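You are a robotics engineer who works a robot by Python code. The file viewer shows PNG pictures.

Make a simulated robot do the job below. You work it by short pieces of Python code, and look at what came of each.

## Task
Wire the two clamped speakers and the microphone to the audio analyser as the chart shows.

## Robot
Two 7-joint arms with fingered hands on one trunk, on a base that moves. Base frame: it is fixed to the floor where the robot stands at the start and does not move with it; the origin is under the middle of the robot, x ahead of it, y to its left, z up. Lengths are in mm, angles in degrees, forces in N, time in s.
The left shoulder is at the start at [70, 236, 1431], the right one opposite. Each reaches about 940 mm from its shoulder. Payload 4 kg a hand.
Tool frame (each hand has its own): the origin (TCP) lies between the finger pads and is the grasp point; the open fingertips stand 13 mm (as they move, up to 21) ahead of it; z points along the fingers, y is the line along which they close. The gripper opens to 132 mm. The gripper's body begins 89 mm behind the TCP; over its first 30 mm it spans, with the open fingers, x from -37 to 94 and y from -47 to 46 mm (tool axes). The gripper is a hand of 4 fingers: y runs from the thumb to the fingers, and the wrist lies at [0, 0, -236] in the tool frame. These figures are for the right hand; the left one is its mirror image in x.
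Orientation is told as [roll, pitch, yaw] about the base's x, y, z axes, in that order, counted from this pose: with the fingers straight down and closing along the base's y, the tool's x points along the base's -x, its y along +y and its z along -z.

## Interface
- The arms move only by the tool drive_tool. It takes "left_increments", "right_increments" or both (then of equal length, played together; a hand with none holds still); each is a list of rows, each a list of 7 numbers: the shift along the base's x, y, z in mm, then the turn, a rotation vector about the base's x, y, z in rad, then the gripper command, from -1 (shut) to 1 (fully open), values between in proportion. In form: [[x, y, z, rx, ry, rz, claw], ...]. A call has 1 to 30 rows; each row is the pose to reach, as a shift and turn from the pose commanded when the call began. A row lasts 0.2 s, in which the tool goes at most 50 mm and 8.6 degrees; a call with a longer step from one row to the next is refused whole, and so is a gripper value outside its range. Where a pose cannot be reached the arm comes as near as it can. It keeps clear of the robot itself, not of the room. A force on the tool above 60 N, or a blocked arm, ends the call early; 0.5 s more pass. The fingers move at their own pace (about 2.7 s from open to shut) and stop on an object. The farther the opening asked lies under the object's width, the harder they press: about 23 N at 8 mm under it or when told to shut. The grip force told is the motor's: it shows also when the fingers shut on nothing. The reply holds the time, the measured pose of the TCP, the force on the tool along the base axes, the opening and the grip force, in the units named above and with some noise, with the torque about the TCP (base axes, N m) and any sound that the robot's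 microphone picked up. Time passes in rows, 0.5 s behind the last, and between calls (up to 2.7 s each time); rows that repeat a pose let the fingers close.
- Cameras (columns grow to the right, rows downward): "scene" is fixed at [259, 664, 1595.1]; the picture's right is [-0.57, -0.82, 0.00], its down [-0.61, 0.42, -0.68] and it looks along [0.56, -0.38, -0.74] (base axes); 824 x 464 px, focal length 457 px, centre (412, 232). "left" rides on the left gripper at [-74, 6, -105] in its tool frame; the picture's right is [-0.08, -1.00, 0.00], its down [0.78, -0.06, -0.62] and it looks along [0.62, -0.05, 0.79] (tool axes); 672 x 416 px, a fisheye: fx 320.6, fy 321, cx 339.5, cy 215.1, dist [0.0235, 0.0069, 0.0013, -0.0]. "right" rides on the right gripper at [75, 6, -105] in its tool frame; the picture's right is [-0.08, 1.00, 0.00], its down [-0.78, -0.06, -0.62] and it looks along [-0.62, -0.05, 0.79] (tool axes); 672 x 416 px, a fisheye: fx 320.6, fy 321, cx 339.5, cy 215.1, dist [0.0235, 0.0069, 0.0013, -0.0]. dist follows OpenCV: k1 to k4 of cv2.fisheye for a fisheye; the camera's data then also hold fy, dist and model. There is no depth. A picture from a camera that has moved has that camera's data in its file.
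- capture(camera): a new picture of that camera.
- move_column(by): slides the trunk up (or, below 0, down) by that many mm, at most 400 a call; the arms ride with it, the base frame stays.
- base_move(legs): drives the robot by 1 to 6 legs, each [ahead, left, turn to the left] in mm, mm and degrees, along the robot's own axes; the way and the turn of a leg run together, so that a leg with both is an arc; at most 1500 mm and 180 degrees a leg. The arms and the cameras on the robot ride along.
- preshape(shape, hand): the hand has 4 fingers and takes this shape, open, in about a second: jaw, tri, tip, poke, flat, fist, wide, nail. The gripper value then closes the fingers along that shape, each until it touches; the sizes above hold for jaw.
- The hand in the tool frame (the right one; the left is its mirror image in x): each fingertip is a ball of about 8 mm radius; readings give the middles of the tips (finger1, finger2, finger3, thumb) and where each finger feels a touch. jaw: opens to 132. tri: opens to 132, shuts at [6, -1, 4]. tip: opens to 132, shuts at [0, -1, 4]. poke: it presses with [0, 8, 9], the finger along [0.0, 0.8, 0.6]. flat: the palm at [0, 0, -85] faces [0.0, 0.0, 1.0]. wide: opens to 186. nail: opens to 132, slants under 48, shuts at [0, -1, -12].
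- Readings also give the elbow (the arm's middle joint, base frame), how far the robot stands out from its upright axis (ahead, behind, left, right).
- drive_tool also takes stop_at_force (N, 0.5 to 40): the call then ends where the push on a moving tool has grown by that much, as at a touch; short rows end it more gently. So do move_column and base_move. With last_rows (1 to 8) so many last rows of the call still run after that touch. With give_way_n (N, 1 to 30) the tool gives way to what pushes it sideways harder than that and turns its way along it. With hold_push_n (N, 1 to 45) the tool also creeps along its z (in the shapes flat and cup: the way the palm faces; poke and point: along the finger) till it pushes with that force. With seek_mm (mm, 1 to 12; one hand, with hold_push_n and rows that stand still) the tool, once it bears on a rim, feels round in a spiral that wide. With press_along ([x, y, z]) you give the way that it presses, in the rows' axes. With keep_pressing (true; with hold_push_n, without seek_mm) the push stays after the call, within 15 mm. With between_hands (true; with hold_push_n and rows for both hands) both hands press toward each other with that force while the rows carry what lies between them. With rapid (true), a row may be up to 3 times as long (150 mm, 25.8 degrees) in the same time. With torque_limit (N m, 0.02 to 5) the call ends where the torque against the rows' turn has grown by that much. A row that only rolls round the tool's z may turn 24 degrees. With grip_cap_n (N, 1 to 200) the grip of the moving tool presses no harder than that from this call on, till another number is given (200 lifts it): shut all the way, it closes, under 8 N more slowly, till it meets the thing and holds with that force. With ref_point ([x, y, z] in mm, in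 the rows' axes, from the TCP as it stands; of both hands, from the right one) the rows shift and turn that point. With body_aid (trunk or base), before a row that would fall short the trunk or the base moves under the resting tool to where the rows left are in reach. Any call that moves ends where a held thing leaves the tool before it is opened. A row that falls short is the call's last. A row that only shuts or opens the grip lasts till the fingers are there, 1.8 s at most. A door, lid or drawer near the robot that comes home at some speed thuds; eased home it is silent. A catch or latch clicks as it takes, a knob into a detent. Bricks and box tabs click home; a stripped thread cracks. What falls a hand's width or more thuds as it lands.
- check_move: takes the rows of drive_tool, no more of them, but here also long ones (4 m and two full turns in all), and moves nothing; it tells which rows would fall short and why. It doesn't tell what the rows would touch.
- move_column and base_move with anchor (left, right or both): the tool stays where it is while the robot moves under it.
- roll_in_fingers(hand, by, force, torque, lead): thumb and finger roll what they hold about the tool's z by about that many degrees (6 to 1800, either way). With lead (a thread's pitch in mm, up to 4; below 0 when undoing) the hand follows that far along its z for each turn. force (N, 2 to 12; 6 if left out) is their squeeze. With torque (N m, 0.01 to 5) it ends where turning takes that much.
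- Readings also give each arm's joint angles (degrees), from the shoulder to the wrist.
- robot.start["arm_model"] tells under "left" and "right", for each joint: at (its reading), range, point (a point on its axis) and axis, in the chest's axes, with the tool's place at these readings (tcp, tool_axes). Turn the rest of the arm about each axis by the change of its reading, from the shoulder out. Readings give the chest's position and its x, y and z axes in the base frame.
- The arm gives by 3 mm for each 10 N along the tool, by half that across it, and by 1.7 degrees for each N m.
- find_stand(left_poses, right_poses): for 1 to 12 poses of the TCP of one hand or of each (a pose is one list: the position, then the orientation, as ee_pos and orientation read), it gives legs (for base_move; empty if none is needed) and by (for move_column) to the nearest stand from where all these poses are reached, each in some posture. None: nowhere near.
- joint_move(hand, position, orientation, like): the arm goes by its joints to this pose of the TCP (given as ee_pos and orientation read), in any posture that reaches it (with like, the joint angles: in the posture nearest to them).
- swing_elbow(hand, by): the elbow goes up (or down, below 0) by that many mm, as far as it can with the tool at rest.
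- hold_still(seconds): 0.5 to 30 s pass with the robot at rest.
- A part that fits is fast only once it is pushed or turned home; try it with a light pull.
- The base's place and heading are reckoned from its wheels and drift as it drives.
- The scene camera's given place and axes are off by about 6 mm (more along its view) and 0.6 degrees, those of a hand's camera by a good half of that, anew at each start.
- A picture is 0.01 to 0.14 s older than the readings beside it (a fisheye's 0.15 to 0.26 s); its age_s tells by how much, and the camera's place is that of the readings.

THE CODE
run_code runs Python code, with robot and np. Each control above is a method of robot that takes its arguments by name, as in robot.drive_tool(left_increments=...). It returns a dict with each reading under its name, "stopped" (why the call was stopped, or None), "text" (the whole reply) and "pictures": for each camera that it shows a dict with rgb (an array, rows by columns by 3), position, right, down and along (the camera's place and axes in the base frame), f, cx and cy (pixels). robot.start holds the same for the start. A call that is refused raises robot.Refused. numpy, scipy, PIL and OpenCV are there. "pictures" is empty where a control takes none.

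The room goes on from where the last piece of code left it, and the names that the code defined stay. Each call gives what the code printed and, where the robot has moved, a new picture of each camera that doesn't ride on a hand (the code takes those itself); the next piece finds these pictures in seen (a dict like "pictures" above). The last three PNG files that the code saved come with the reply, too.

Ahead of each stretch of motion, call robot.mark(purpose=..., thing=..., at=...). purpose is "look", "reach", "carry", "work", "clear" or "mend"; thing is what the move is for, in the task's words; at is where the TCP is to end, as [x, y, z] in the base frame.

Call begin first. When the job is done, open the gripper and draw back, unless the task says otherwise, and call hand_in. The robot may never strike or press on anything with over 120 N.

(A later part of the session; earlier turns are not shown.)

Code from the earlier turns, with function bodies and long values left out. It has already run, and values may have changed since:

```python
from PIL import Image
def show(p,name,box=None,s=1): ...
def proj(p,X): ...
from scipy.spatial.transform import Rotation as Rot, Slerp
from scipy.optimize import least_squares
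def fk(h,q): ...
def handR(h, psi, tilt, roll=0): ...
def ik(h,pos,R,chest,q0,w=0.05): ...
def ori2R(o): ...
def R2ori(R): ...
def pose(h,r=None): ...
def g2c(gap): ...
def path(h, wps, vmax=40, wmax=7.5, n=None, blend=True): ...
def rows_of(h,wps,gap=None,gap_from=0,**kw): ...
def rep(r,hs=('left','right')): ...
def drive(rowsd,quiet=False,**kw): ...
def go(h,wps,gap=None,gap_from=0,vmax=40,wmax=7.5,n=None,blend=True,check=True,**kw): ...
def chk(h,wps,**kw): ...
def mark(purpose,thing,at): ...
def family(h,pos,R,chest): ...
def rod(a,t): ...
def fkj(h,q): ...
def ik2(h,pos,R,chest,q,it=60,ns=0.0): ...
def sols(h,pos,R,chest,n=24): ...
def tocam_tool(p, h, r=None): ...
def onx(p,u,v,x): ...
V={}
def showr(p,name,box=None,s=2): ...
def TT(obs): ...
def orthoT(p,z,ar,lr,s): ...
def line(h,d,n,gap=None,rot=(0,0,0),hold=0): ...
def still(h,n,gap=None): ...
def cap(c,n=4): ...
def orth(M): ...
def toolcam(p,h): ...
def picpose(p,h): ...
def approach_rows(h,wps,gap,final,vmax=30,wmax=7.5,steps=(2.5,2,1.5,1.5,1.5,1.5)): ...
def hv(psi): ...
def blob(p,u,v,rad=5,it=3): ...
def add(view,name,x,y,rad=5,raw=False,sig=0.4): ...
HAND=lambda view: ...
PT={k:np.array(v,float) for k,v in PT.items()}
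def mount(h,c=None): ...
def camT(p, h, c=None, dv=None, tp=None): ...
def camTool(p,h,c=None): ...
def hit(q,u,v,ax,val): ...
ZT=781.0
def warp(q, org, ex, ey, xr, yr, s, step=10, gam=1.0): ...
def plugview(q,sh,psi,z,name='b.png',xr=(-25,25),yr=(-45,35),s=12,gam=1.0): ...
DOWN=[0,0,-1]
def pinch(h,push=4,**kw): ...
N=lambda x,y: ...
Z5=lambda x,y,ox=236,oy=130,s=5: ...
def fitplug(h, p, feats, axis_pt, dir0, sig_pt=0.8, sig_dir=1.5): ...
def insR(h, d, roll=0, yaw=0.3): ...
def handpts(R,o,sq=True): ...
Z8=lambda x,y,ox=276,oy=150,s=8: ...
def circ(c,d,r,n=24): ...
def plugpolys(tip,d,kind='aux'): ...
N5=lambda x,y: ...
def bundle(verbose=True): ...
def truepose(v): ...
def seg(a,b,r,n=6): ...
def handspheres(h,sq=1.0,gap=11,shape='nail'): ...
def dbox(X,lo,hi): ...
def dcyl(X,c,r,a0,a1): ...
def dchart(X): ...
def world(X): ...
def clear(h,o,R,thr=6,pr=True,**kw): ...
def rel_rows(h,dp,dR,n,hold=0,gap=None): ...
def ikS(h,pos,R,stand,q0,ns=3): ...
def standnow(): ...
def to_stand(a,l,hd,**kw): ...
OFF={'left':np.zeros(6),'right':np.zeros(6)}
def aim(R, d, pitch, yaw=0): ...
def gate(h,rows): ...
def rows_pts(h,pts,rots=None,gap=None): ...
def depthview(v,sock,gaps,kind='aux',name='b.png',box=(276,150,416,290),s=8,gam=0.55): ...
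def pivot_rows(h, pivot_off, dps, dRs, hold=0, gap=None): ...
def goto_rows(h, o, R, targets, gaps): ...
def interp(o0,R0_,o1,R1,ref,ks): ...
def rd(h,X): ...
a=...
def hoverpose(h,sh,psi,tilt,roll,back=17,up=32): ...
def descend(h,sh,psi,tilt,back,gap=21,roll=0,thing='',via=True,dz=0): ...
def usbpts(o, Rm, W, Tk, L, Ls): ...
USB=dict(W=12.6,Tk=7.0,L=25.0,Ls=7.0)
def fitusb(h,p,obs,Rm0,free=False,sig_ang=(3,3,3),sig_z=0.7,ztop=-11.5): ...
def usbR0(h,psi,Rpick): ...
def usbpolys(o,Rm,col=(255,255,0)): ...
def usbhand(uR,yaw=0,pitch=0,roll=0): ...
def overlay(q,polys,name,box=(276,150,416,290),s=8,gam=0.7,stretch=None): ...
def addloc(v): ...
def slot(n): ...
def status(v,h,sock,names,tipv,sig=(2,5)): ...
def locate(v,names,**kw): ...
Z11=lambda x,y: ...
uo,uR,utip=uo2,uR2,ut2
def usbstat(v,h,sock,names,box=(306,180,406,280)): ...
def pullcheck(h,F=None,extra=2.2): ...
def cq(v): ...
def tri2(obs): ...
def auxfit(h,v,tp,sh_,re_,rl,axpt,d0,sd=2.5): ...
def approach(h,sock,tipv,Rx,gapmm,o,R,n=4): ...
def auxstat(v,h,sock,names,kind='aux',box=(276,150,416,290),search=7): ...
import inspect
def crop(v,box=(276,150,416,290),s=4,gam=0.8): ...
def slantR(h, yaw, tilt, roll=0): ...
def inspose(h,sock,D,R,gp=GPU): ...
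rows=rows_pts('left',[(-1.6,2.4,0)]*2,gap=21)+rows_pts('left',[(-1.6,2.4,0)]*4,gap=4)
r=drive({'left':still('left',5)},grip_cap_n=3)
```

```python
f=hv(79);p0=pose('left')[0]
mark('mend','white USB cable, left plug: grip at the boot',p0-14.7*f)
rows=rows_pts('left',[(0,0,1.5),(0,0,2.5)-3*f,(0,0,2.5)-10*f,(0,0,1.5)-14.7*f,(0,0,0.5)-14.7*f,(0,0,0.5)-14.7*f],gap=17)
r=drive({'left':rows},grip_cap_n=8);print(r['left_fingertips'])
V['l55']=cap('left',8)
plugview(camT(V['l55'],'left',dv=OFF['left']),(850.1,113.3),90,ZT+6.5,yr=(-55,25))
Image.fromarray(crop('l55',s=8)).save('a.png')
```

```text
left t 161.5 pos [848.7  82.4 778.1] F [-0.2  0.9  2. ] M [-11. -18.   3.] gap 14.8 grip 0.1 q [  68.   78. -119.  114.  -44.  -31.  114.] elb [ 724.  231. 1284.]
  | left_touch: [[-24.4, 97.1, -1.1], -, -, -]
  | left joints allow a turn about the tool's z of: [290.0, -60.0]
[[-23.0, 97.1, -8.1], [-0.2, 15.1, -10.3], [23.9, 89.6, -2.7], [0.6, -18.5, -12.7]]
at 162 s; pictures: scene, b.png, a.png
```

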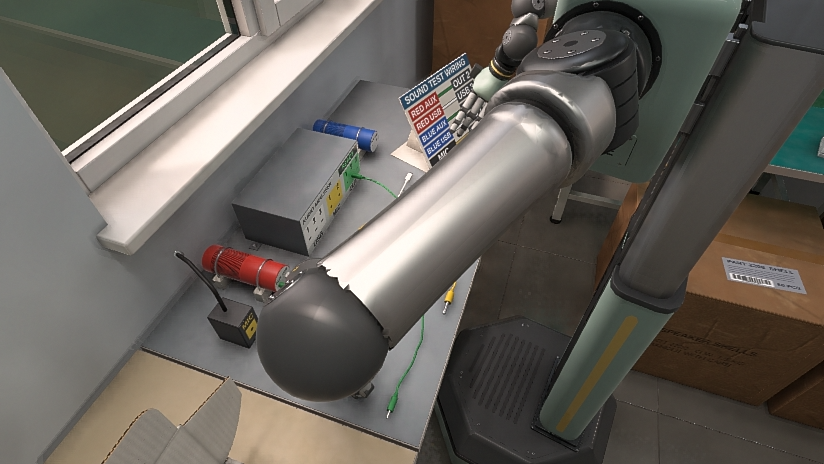

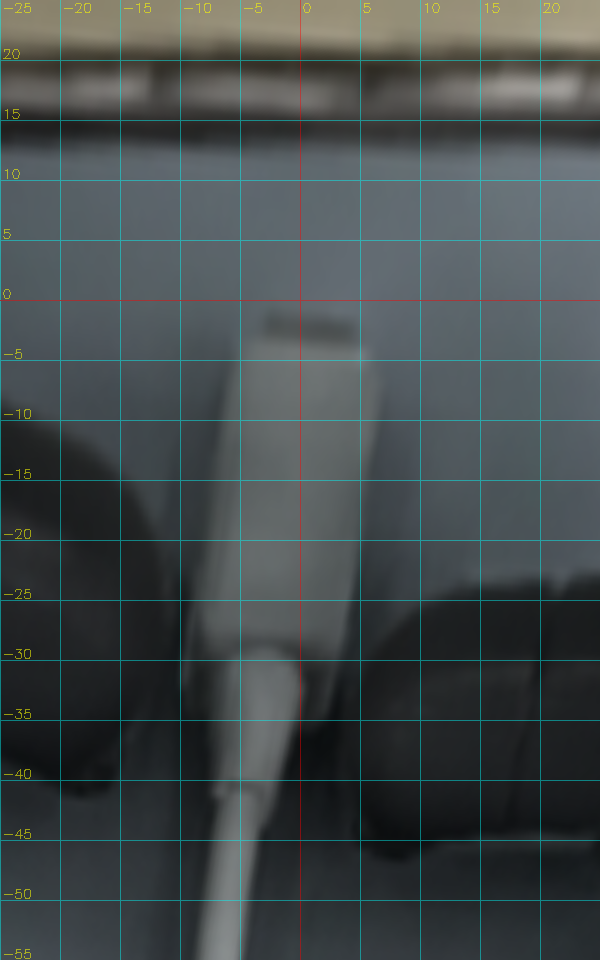

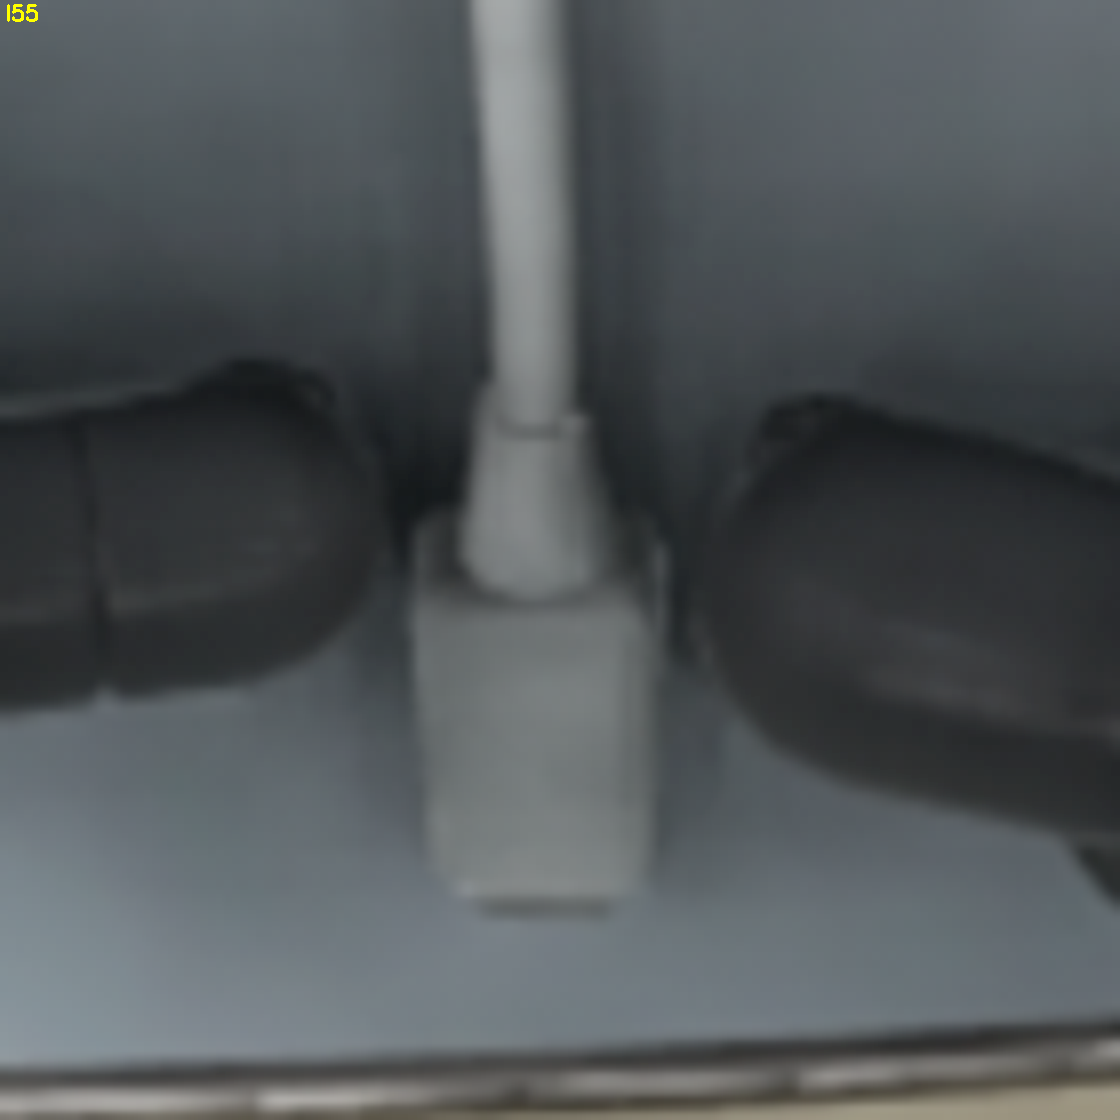

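```python
q=camT(V['l55'],'left',dv=OFF['left']);o,R=picpose(V['l55'],'left');o=o+OFF['left'][:3]
for nm,uv,z in [('rearL',(413,600),787.5),('rearR',(645,608),787.5),('frontL',(437,895),787.5),('frontR',(640,898),787.5),('botL',(420,512),781),('botR',(655,520),781),('bootend',(535,408),784.3)]:
    X=hit(q,*Z8(*uv),2,z);print(nm,X,R.T@(X-o))
```

```text
rearL [853.4  83.8 787.5] [ 5.2  6.1 -9.8]
rearR [841.7  85.7 787.5] [  4.3  -5.7 -10.5]
frontL [857.  109.  787.5] [30.3  3.5 -6.5]
frontR [845.2 110.4 787.5] [28.9 -8.3 -7.2]
botL [853.6  84.  781. ] [ 4.5  5.9 -3.3]
botR [841.3  85.9 781. ] [ 3.5 -6.5 -4.1]
bootend [845.7  74.2 784.3] [-6.3  0.7 -8.4]
at 162 s; pictures: none, as the robot has not moved
```

```python
d=-3.4*R[:,0]+1.5*R[:,1];d[2]=0
rows=rows_pts('left',[d]*2,gap=17)+rows_pts('left',[d]*5,gap=0)
r=drive({'left':rows},hold_push_n=5,press_along=DOWN,grip_cap_n=9);print(r['left_fingertips'])
V['l56']=cap('left',8)
Image.fromarray(crop('l56',s=8)).save('a.png')
```

```text
left t 163.4 pos [850.6  78.3 776.6] F [ 1.5 -0.7  3.8] M [-16. -20.   3.] gap 2.3 grip 8.5 q [  68.   77. -119.  114.  -45.  -31.  115.] elb [ 727.  230. 1285.]
  | left_touch: [[-24.5, 97.1, -1.3], [2.0, 0.3, -8.2], -, [0.3, -7.3, -8.8]]
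  | left joints allow a turn about the tool's z of: [290.0, -60.0]
[[-23.3, 97.5, -7.7], [-0.6, 5.9, -11.9], [23.4, 92.3, -2.9], [-0.3, -11.8, -12.9]]
at 163 s; pictures: scene, a.png
```

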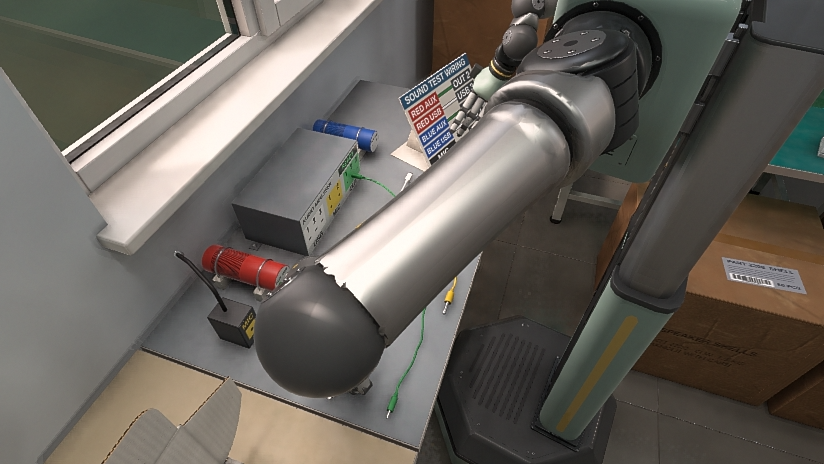

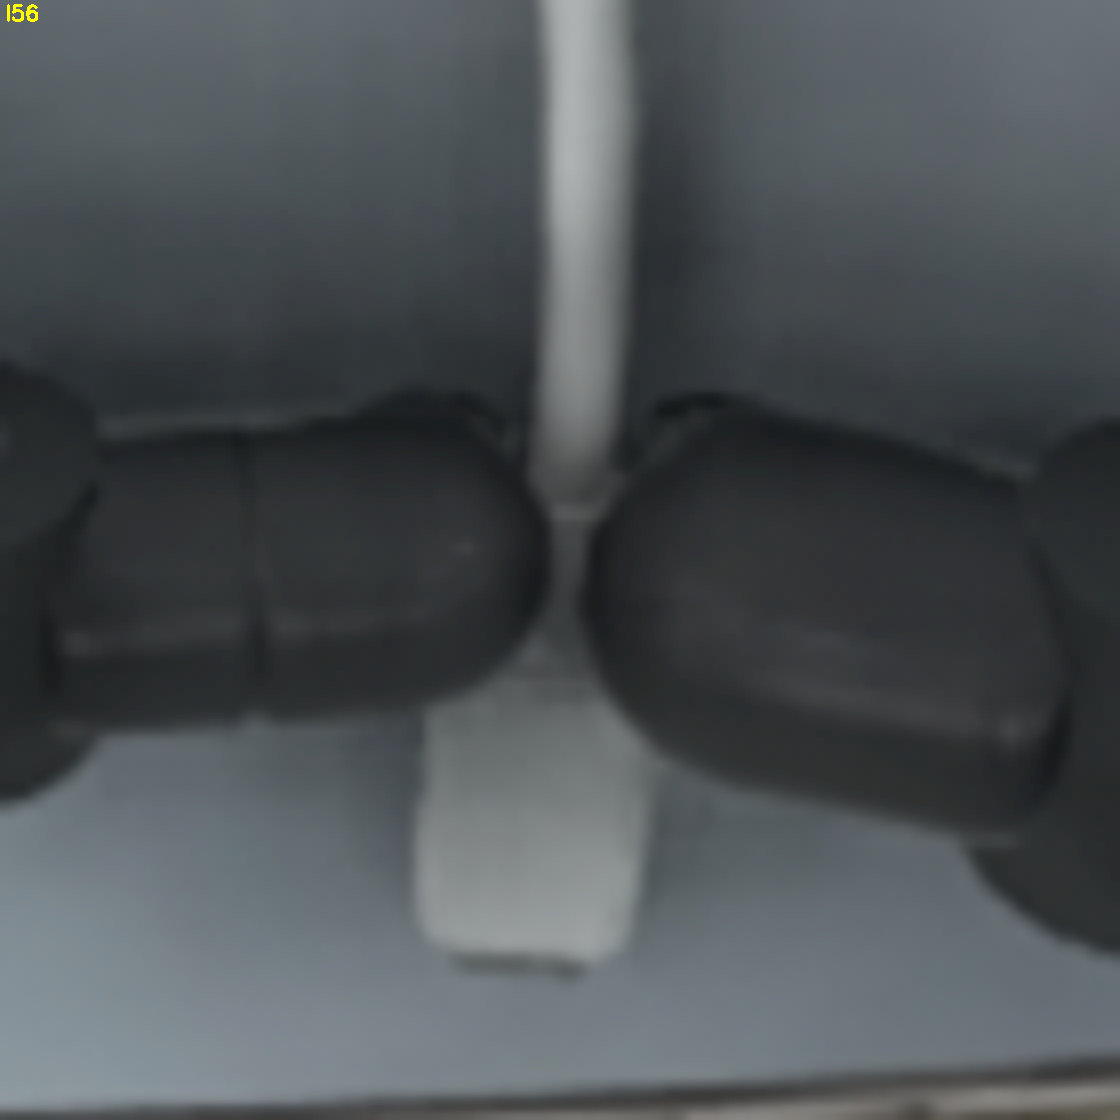

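```python
p0=pose('left')[0]
mark('carry','white USB plug to USB 1',p0+[0,-8,40])
r=drive({'left':rows_pts('left',[(0,0,6),(0,0,14),(0,-2,23),(0,-5,33),(0,-8,42),(0,-8,42),(0,-8,42)])});print(r['left_fingertips'])
V['l57']=cap('left',12)
Image.fromarray(crop('l57',s=8)).save('a.png');show(V['l57'],'b.png',s=2)
```

```text
left t 165.0 pos [850.1  70.9 817.3] F [ 0.5  0.5 -1.1] M [ 2. -2. -1.] gap 0.0 grip 4.0 q [  72.   80. -115.  120.  -54.  -31.  119.] elb [ 713.  237. 1295.]
  | left_touch: [-, [1.1, 1.2, -7.3], -, [2.0, -4.5, -8.0]]
  | left joints allow a turn about the tool's z of: [290.0, -50.0]
[[-23.6, 86.2, 0.8], [-0.5, 6.3, -10.9], [23.5, 86.2, 0.1], [-0.4, -11.1, -12.2]]
at 165 s; pictures: scene, a.png, b.png
```

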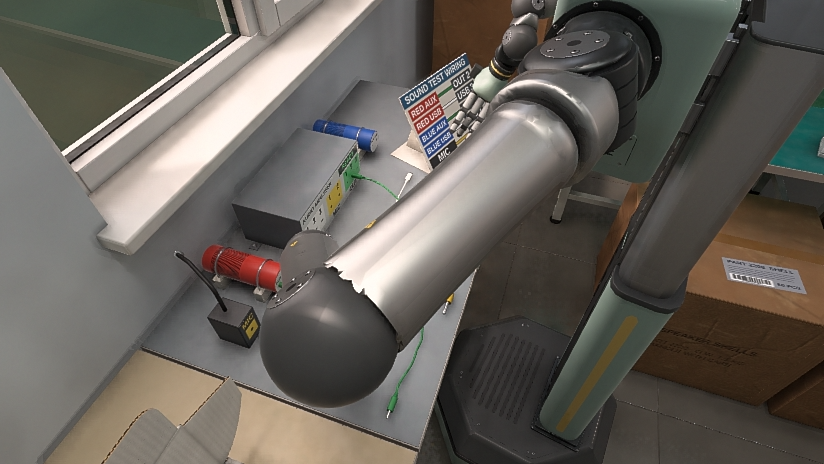

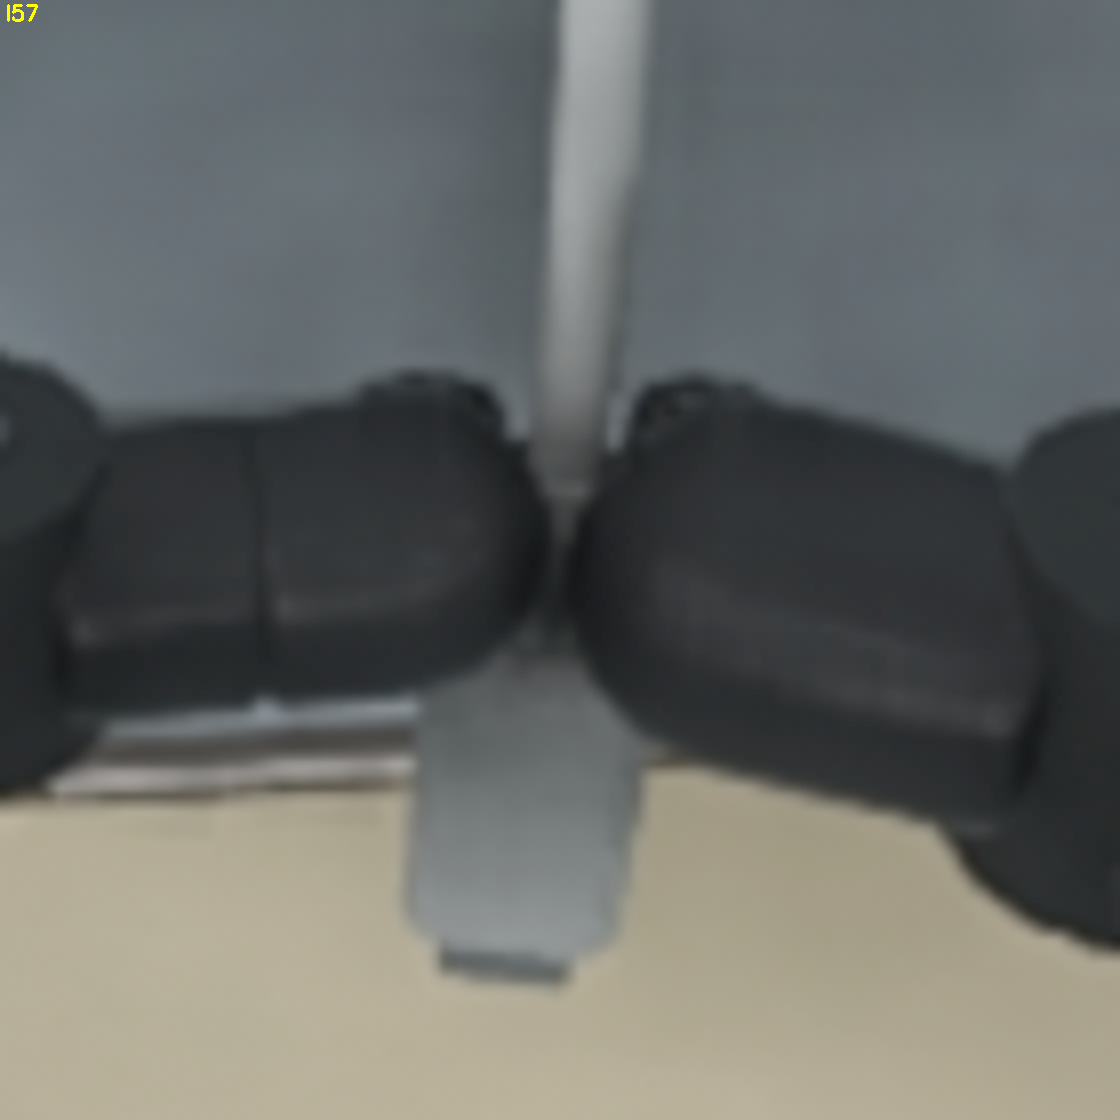

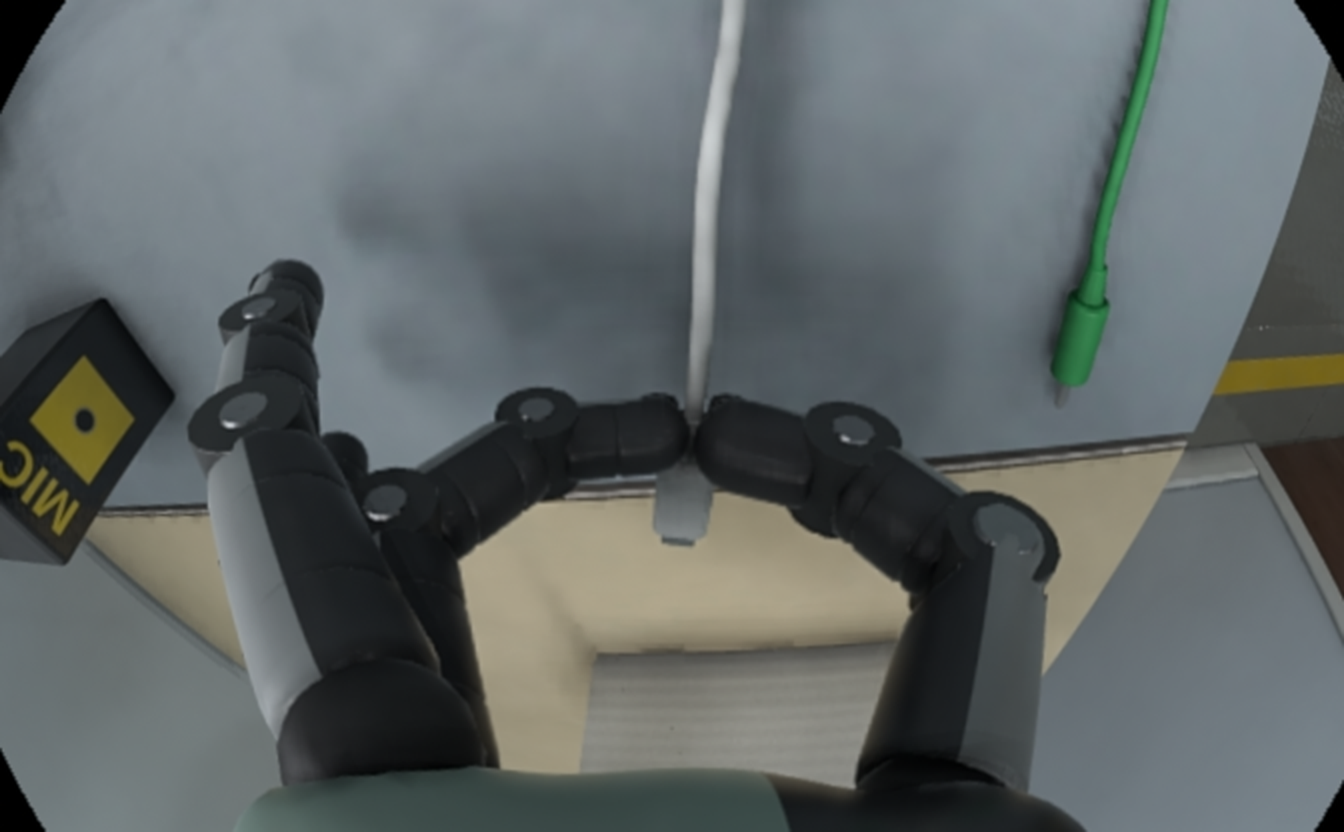

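```python
_usbpts0=usbpts
def usbpts(o,Rm,W,Tk,L,Ls):
    d=_usbpts0(o,Rm,W,Tk,L,Ls);f=lambda x,y,z:o+Rm@np.array([x,y,z])
    d.update(relTop=f(-L-10.7,0,2.4),tRC=f(-L,0,Tk/2),tFC=f(0,0,Tk/2));return d
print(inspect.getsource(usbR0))
def fitusb2(h,v,obs,t0,sig_ang=(2,3,4),zax=-7.0,sig_z=0.7,yax=-1.7,sig_y=1.5):
    q=camTool(V[v],h);Rm0=usbR0(h,t0)
    un=lambda x:(x[:3],Rm0@Rot.from_rotvec(x[3:6]).as_matrix())
    def f(x):
        o,Rm=un(x);P_=usbpts(o,Rm,**USB);ax=o-Rm[:,0]*o[0]/Rm[0,0]
        return np.r_[np.concatenate([(proj(q,P_[k])-Z8(*uv))/0.6 for k,uv in obs.items()]),np.degrees(x[3:6])/sig_ang,(ax[2]-zax)/sig_z,(ax[1]-yax)/sig_y]
    s=least_squares(f,np.r_[np.array([0,-2,-7])+25*Rm0[:,0],0,0,0]);o,Rm=un(s.x)
    print('shoulder',o,'roll/pitch/yaw dev',np.degrees(s.x[3:6]),'res',s.fun);return o,Rm,o+Rm[:,0]*USB['Ls']
print(usbR0('left',8))
a=fitusb2('left','l56',dict(sL=(450,965),sR=(585,980),tFC=(520,955),tRC=(548,684),relTop=(570,511)),8,zax=-7.7)
uo,uR,utip=fitusb2('left','l57',dict(sL=(438,968),sR=(570,985),tFC=(506,950),tRC=(540,657),relTop=(568,492)),6)
overlay(camTool(V['l57'],'left'),usbpolys(uo,uR),'a.png')
overlay(camTool(V['l56'],'left'),usbpolys(a[0],a[1]),'b.png')
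R=usbhand(uR);o=PT['usb1']-R@uo;print(o,utip)
for sq in (0.6,1): clear('left',o,R,sq=sq,gap=3)
```

```text
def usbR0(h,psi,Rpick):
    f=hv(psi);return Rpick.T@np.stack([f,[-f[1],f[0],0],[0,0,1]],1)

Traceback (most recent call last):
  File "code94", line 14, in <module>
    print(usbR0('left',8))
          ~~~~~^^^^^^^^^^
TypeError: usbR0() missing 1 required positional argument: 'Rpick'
at 165 s; pictures: none, as the robot has not moved
```

```python
def fitusb2(h,v,obs,t0,sig_ang=(2,3,4),zax=-7.0,sig_z=0.7,yax=-1.7,sig_y=1.5,roll=None):
    q=camTool(V[v],h);Rm0=usbR0(h,0,handR(h,0,t0,(-2.3 if h=='left' else 2.3) if roll is None else roll))
    un=lambda x:(x[:3],Rm0@Rot.from_rotvec(x[3:6]).as_matrix())
    def f(x):
        o,Rm=un(x);P_=usbpts(o,Rm,**USB);ax=o-Rm[:,0]*o[0]/Rm[0,0]
        return np.r_[np.concatenate([(proj(q,P_[k])-Z8(*uv))/0.6 for k,uv in obs.items()]),np.degrees(x[3:6])/sig_ang,(ax[2]-zax)/sig_z,(ax[1]-yax)/sig_y]
    s=least_squares(f,np.r_[np.array([0,-2,-7])+25*Rm0[:,0],0,0,0]);o,Rm=un(s.x)
    print('shoulder',o,'roll/pitch/yaw dev',np.degrees(s.x[3:6]),'res',s.fun);return o,Rm,o+Rm[:,0]*USB['Ls']
a=fitusb2('left','l56',dict(sL=(450,965),sR=(585,980),tFC=(520,955),tRC=(548,684),relTop=(570,511)),8,zax=-7.7)
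uo,uR,utip=fitusb2('left','l57',dict(sL=(438,968),sR=(570,985),tFC=(506,950),tRC=(540,657),relTop=(568,492)),6)
overlay(camTool(V['l57'],'left'),usbpolys(uo,uR),'a.png')
overlay(camTool(V['l56'],'left'),usbpolys(a[0],a[1]),'b.png')
R=usbhand(uR);o=PT['usb1']-R@uo;print(o,utip)
for sq in (0.6,1): clear('left',o,R,sq=sq,gap=3)
```

```text
shoulder [34.4 -2.  -2.8] roll/pitch/yaw dev [0.8 0.6 0.9] res [ 0.1  1.4 -0.5  0.7  0.2 -1.7  0.7 -2.4 -0.5  1.9  0.4  0.2  0.2 -0.4  0.2]
shoulder [33.8 -1.2 -3.3] roll/pitch/yaw dev [ 1.2  0.3 -0. ] res [-0.5  1.  -0.3  0.2  0.4 -1.2  1.  -0.6 -0.7  0.6  0.6  0.1 -0.  -0.1  0.3]
[1011.2 -190.3  817.7] [40.3 -1.2 -2.6]
   clear: [(2.6, 'spNdist', 'ana'), (4.7, 'spNprox', 'ana')]
   clear: [(2.0, 'spNdist', 'ana'), (4.5, 'spNprox', 'ana')]
at 165 s; pictures: a.png, b.png
```

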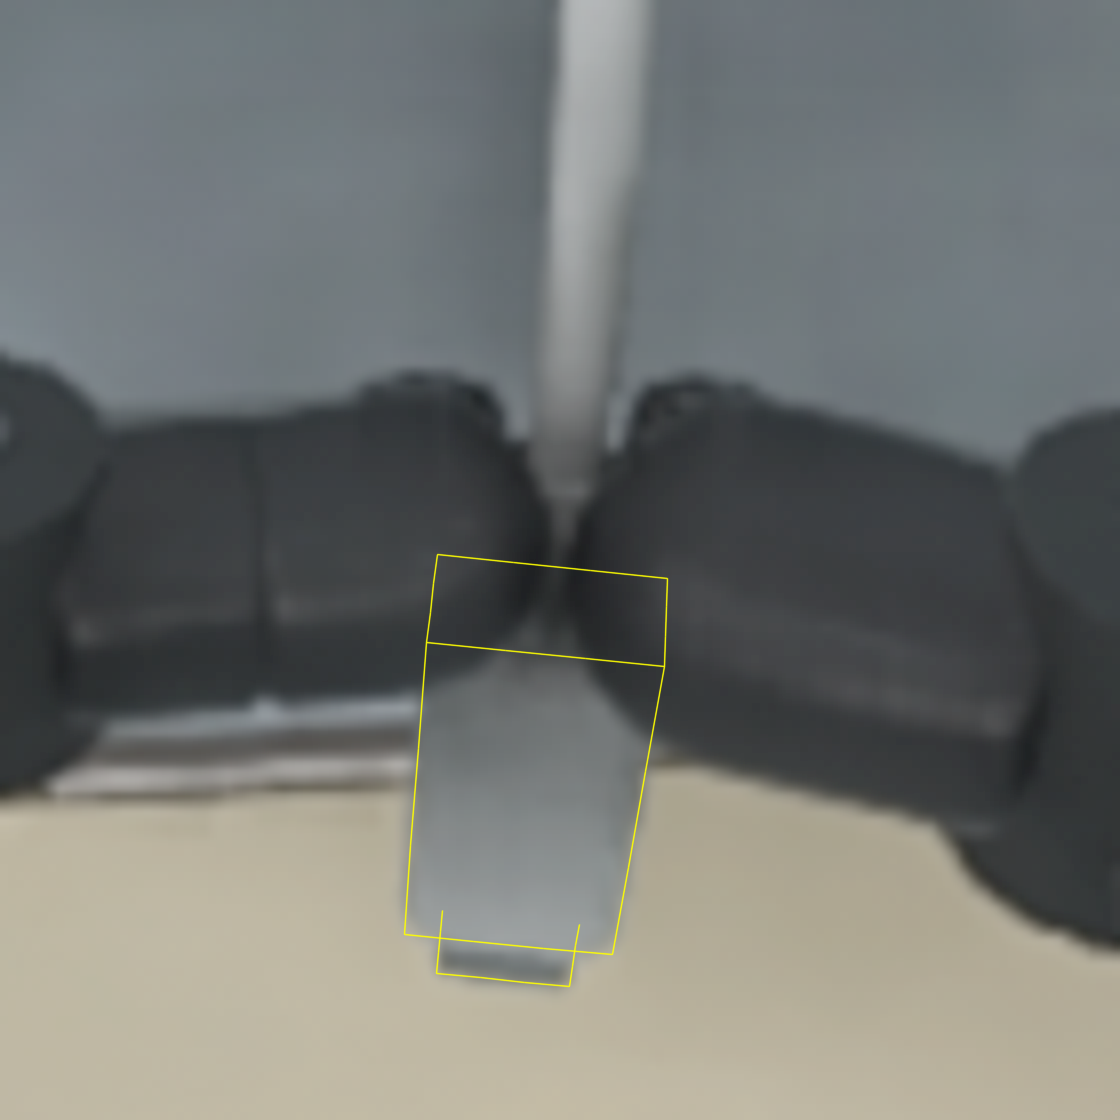

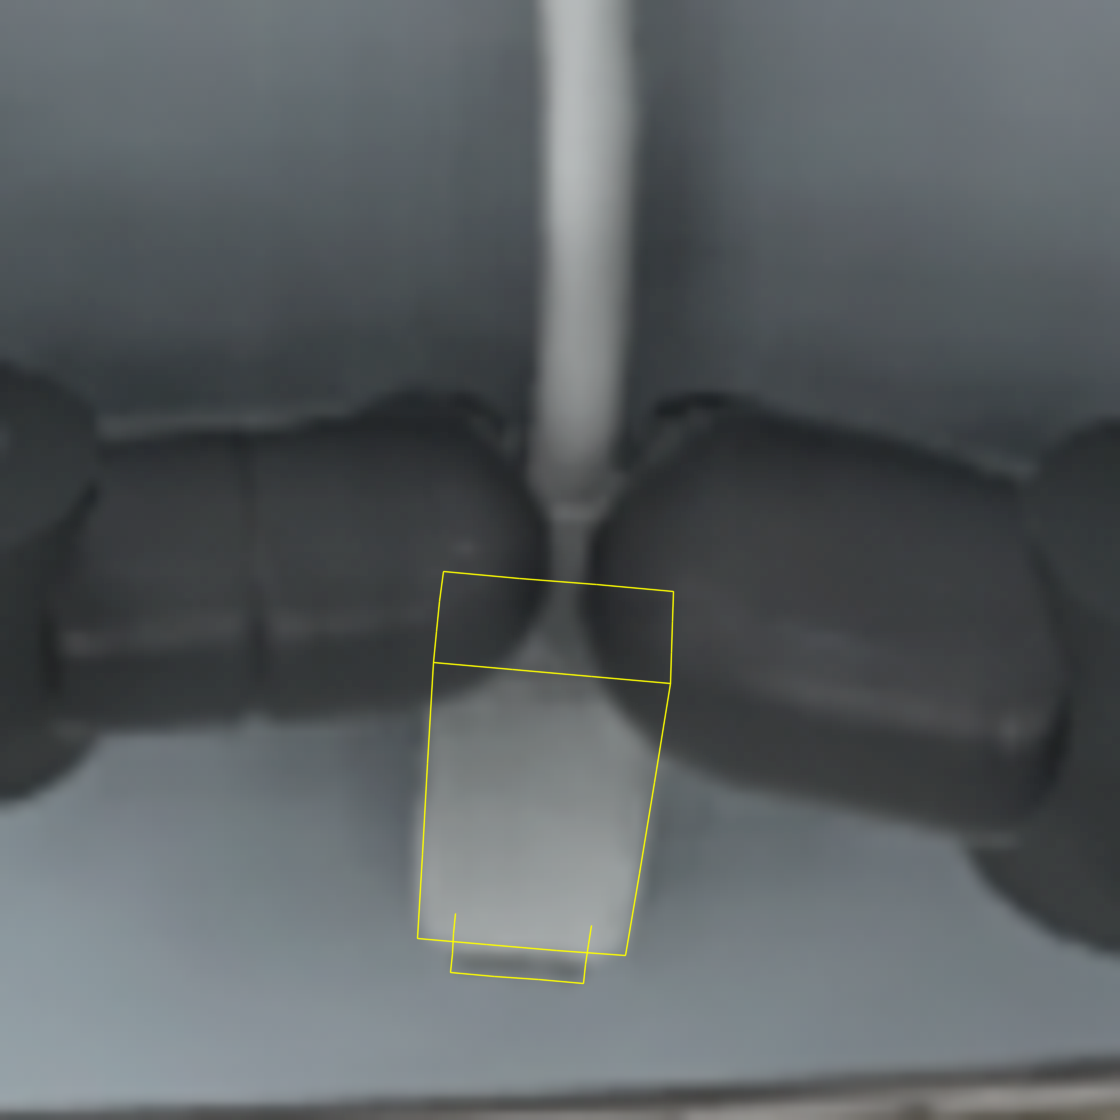

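```python
R=usbhand(uR);tgt=rd('left',PT['usb1']-[14,0,0]-R@utip)
p1,R1=pose('left');sl=Slerp([0,1],Rot.from_matrix([R1,R]))
wps=[(np.array([875,-20,860.]),sl(0.35).as_matrix()),(np.array([935,-150,858.]),sl(0.85).as_matrix()),(tgt-[12,0,-6],R),(tgt,R)]
mark('carry','white USB plug to USB 1',tgt)
rows=rows_of('left',wps,vmax=26);rows+=[rows[-1]]*2;print(len(rows));gate('left',rows)
r=drive({'left':rows});print(r['left_fingertips'])
V['l58']=cap('left',16);show(V['l58'],'a.png',s=2)
Image.fromarray(crop('l58',s=8)).save('b.png')
```

```text
17
left t 169.1 pos [ 991.2 -187.3  817.1] F [-0.4 -0.2  0.2] M [ 1. -1. -5.] gap 0.0 grip 3.9 q [  77.   40. -111.  100.  -56.  -19.   66.] elb [ 884.   74. 1264.]
  | left_touch: [-, [2.2, 1.3, -5.8], -, [1.3, -3.8, -6.4]]
  | left joints allow a turn about the tool's z of: [250.0, -110.0]
[[-23.6, 86.2, 0.8], [-0.4, 7.4, -9.7], [23.5, 86.2, 0.1], [-0.1, -11.2, -12.4]]
at 169 s; pictures: scene, a.png, b.png
```

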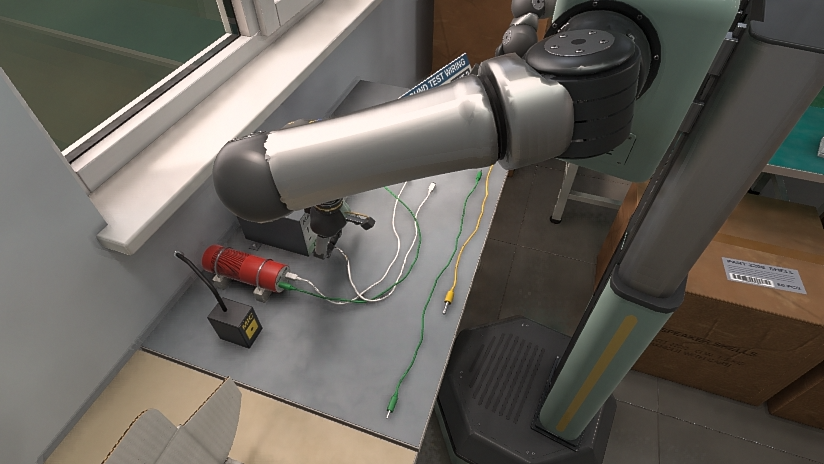

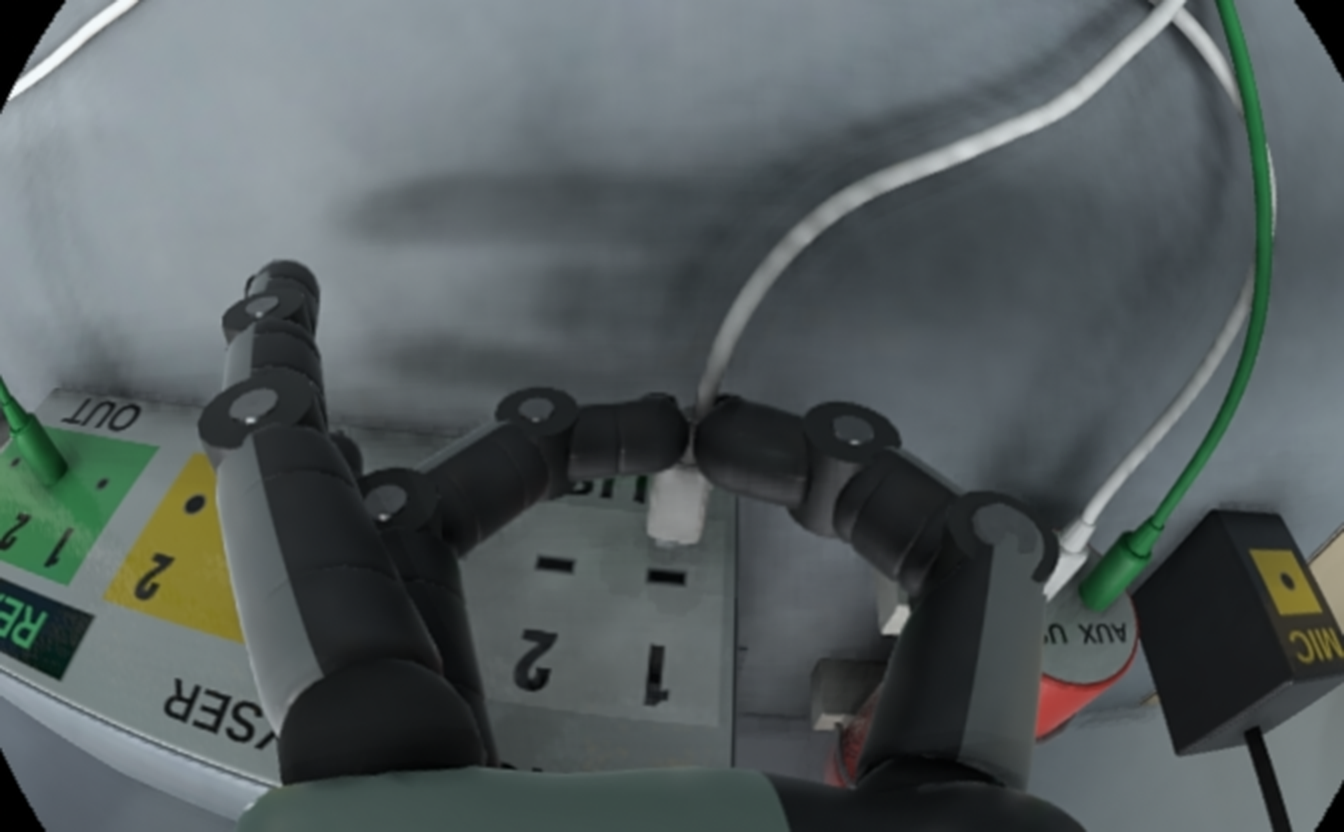

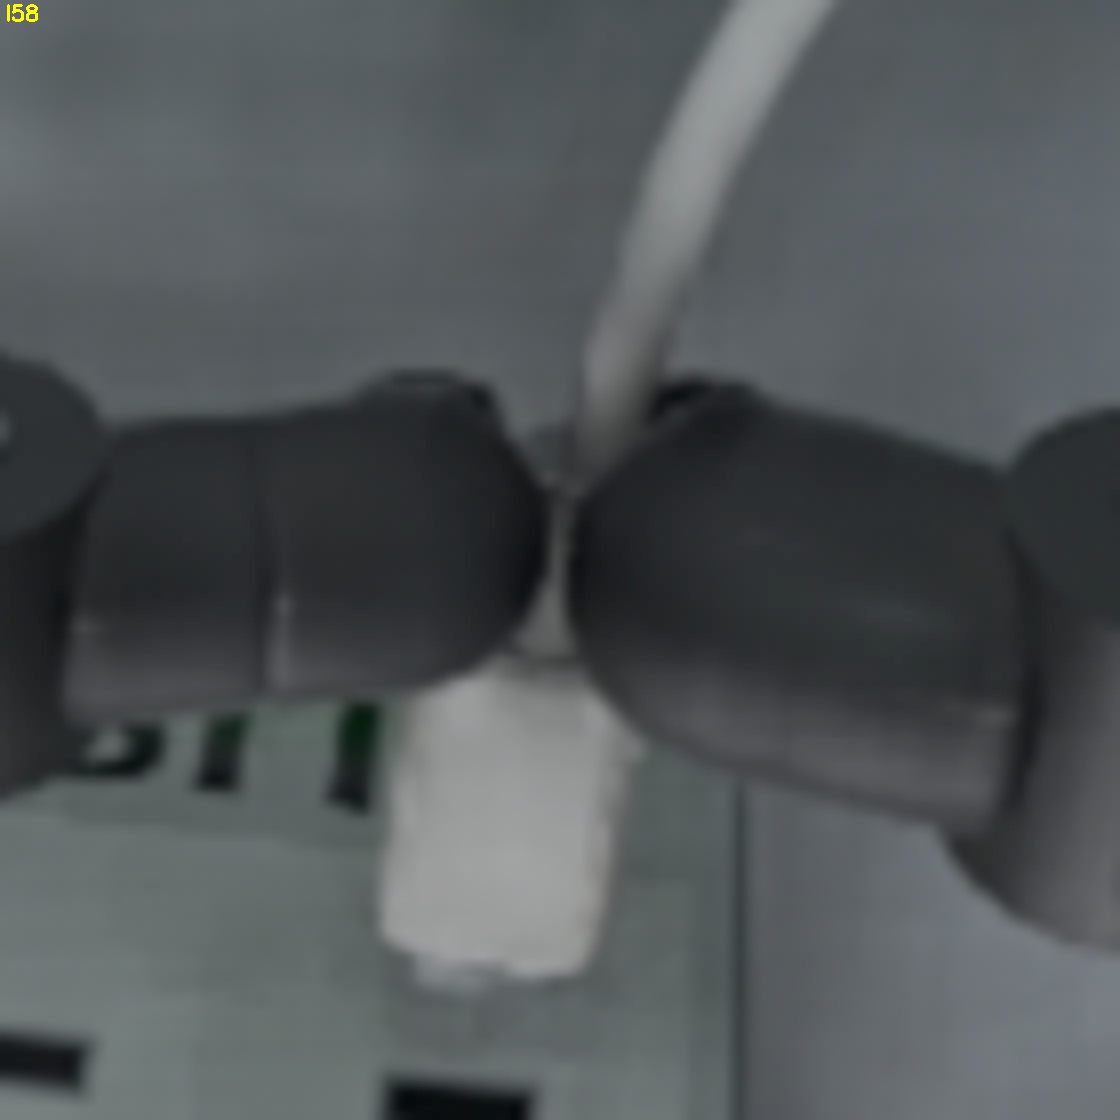

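```python
V['l58']=cap('left',40)
o,R=locate('l58',['usb1','usb2','mic2','out1','mic'])
def big(v,name='a.png',box=(306,200,406,300),s=11,lo=1,hi=99.9,gam=1.0):
    overlay(V[v],[],name,box=box,s=s,gam=gam,stretch=(lo,hi))
big('l58',lo=35)
Zb=lambda x,y:Z8(x,y,306,200,11)
big('l57','b.png',lo=35)
```

```text
dv [ 0.1 -1.2 -0.3 -0.9 -0.3 -4.1] {'usb1': 0.1, 'usb2': 0.1, 'mic2': 0.0, 'out1': 0.1, 'mic': 0.1}
at 169 s; pictures: a.png, b.png
```

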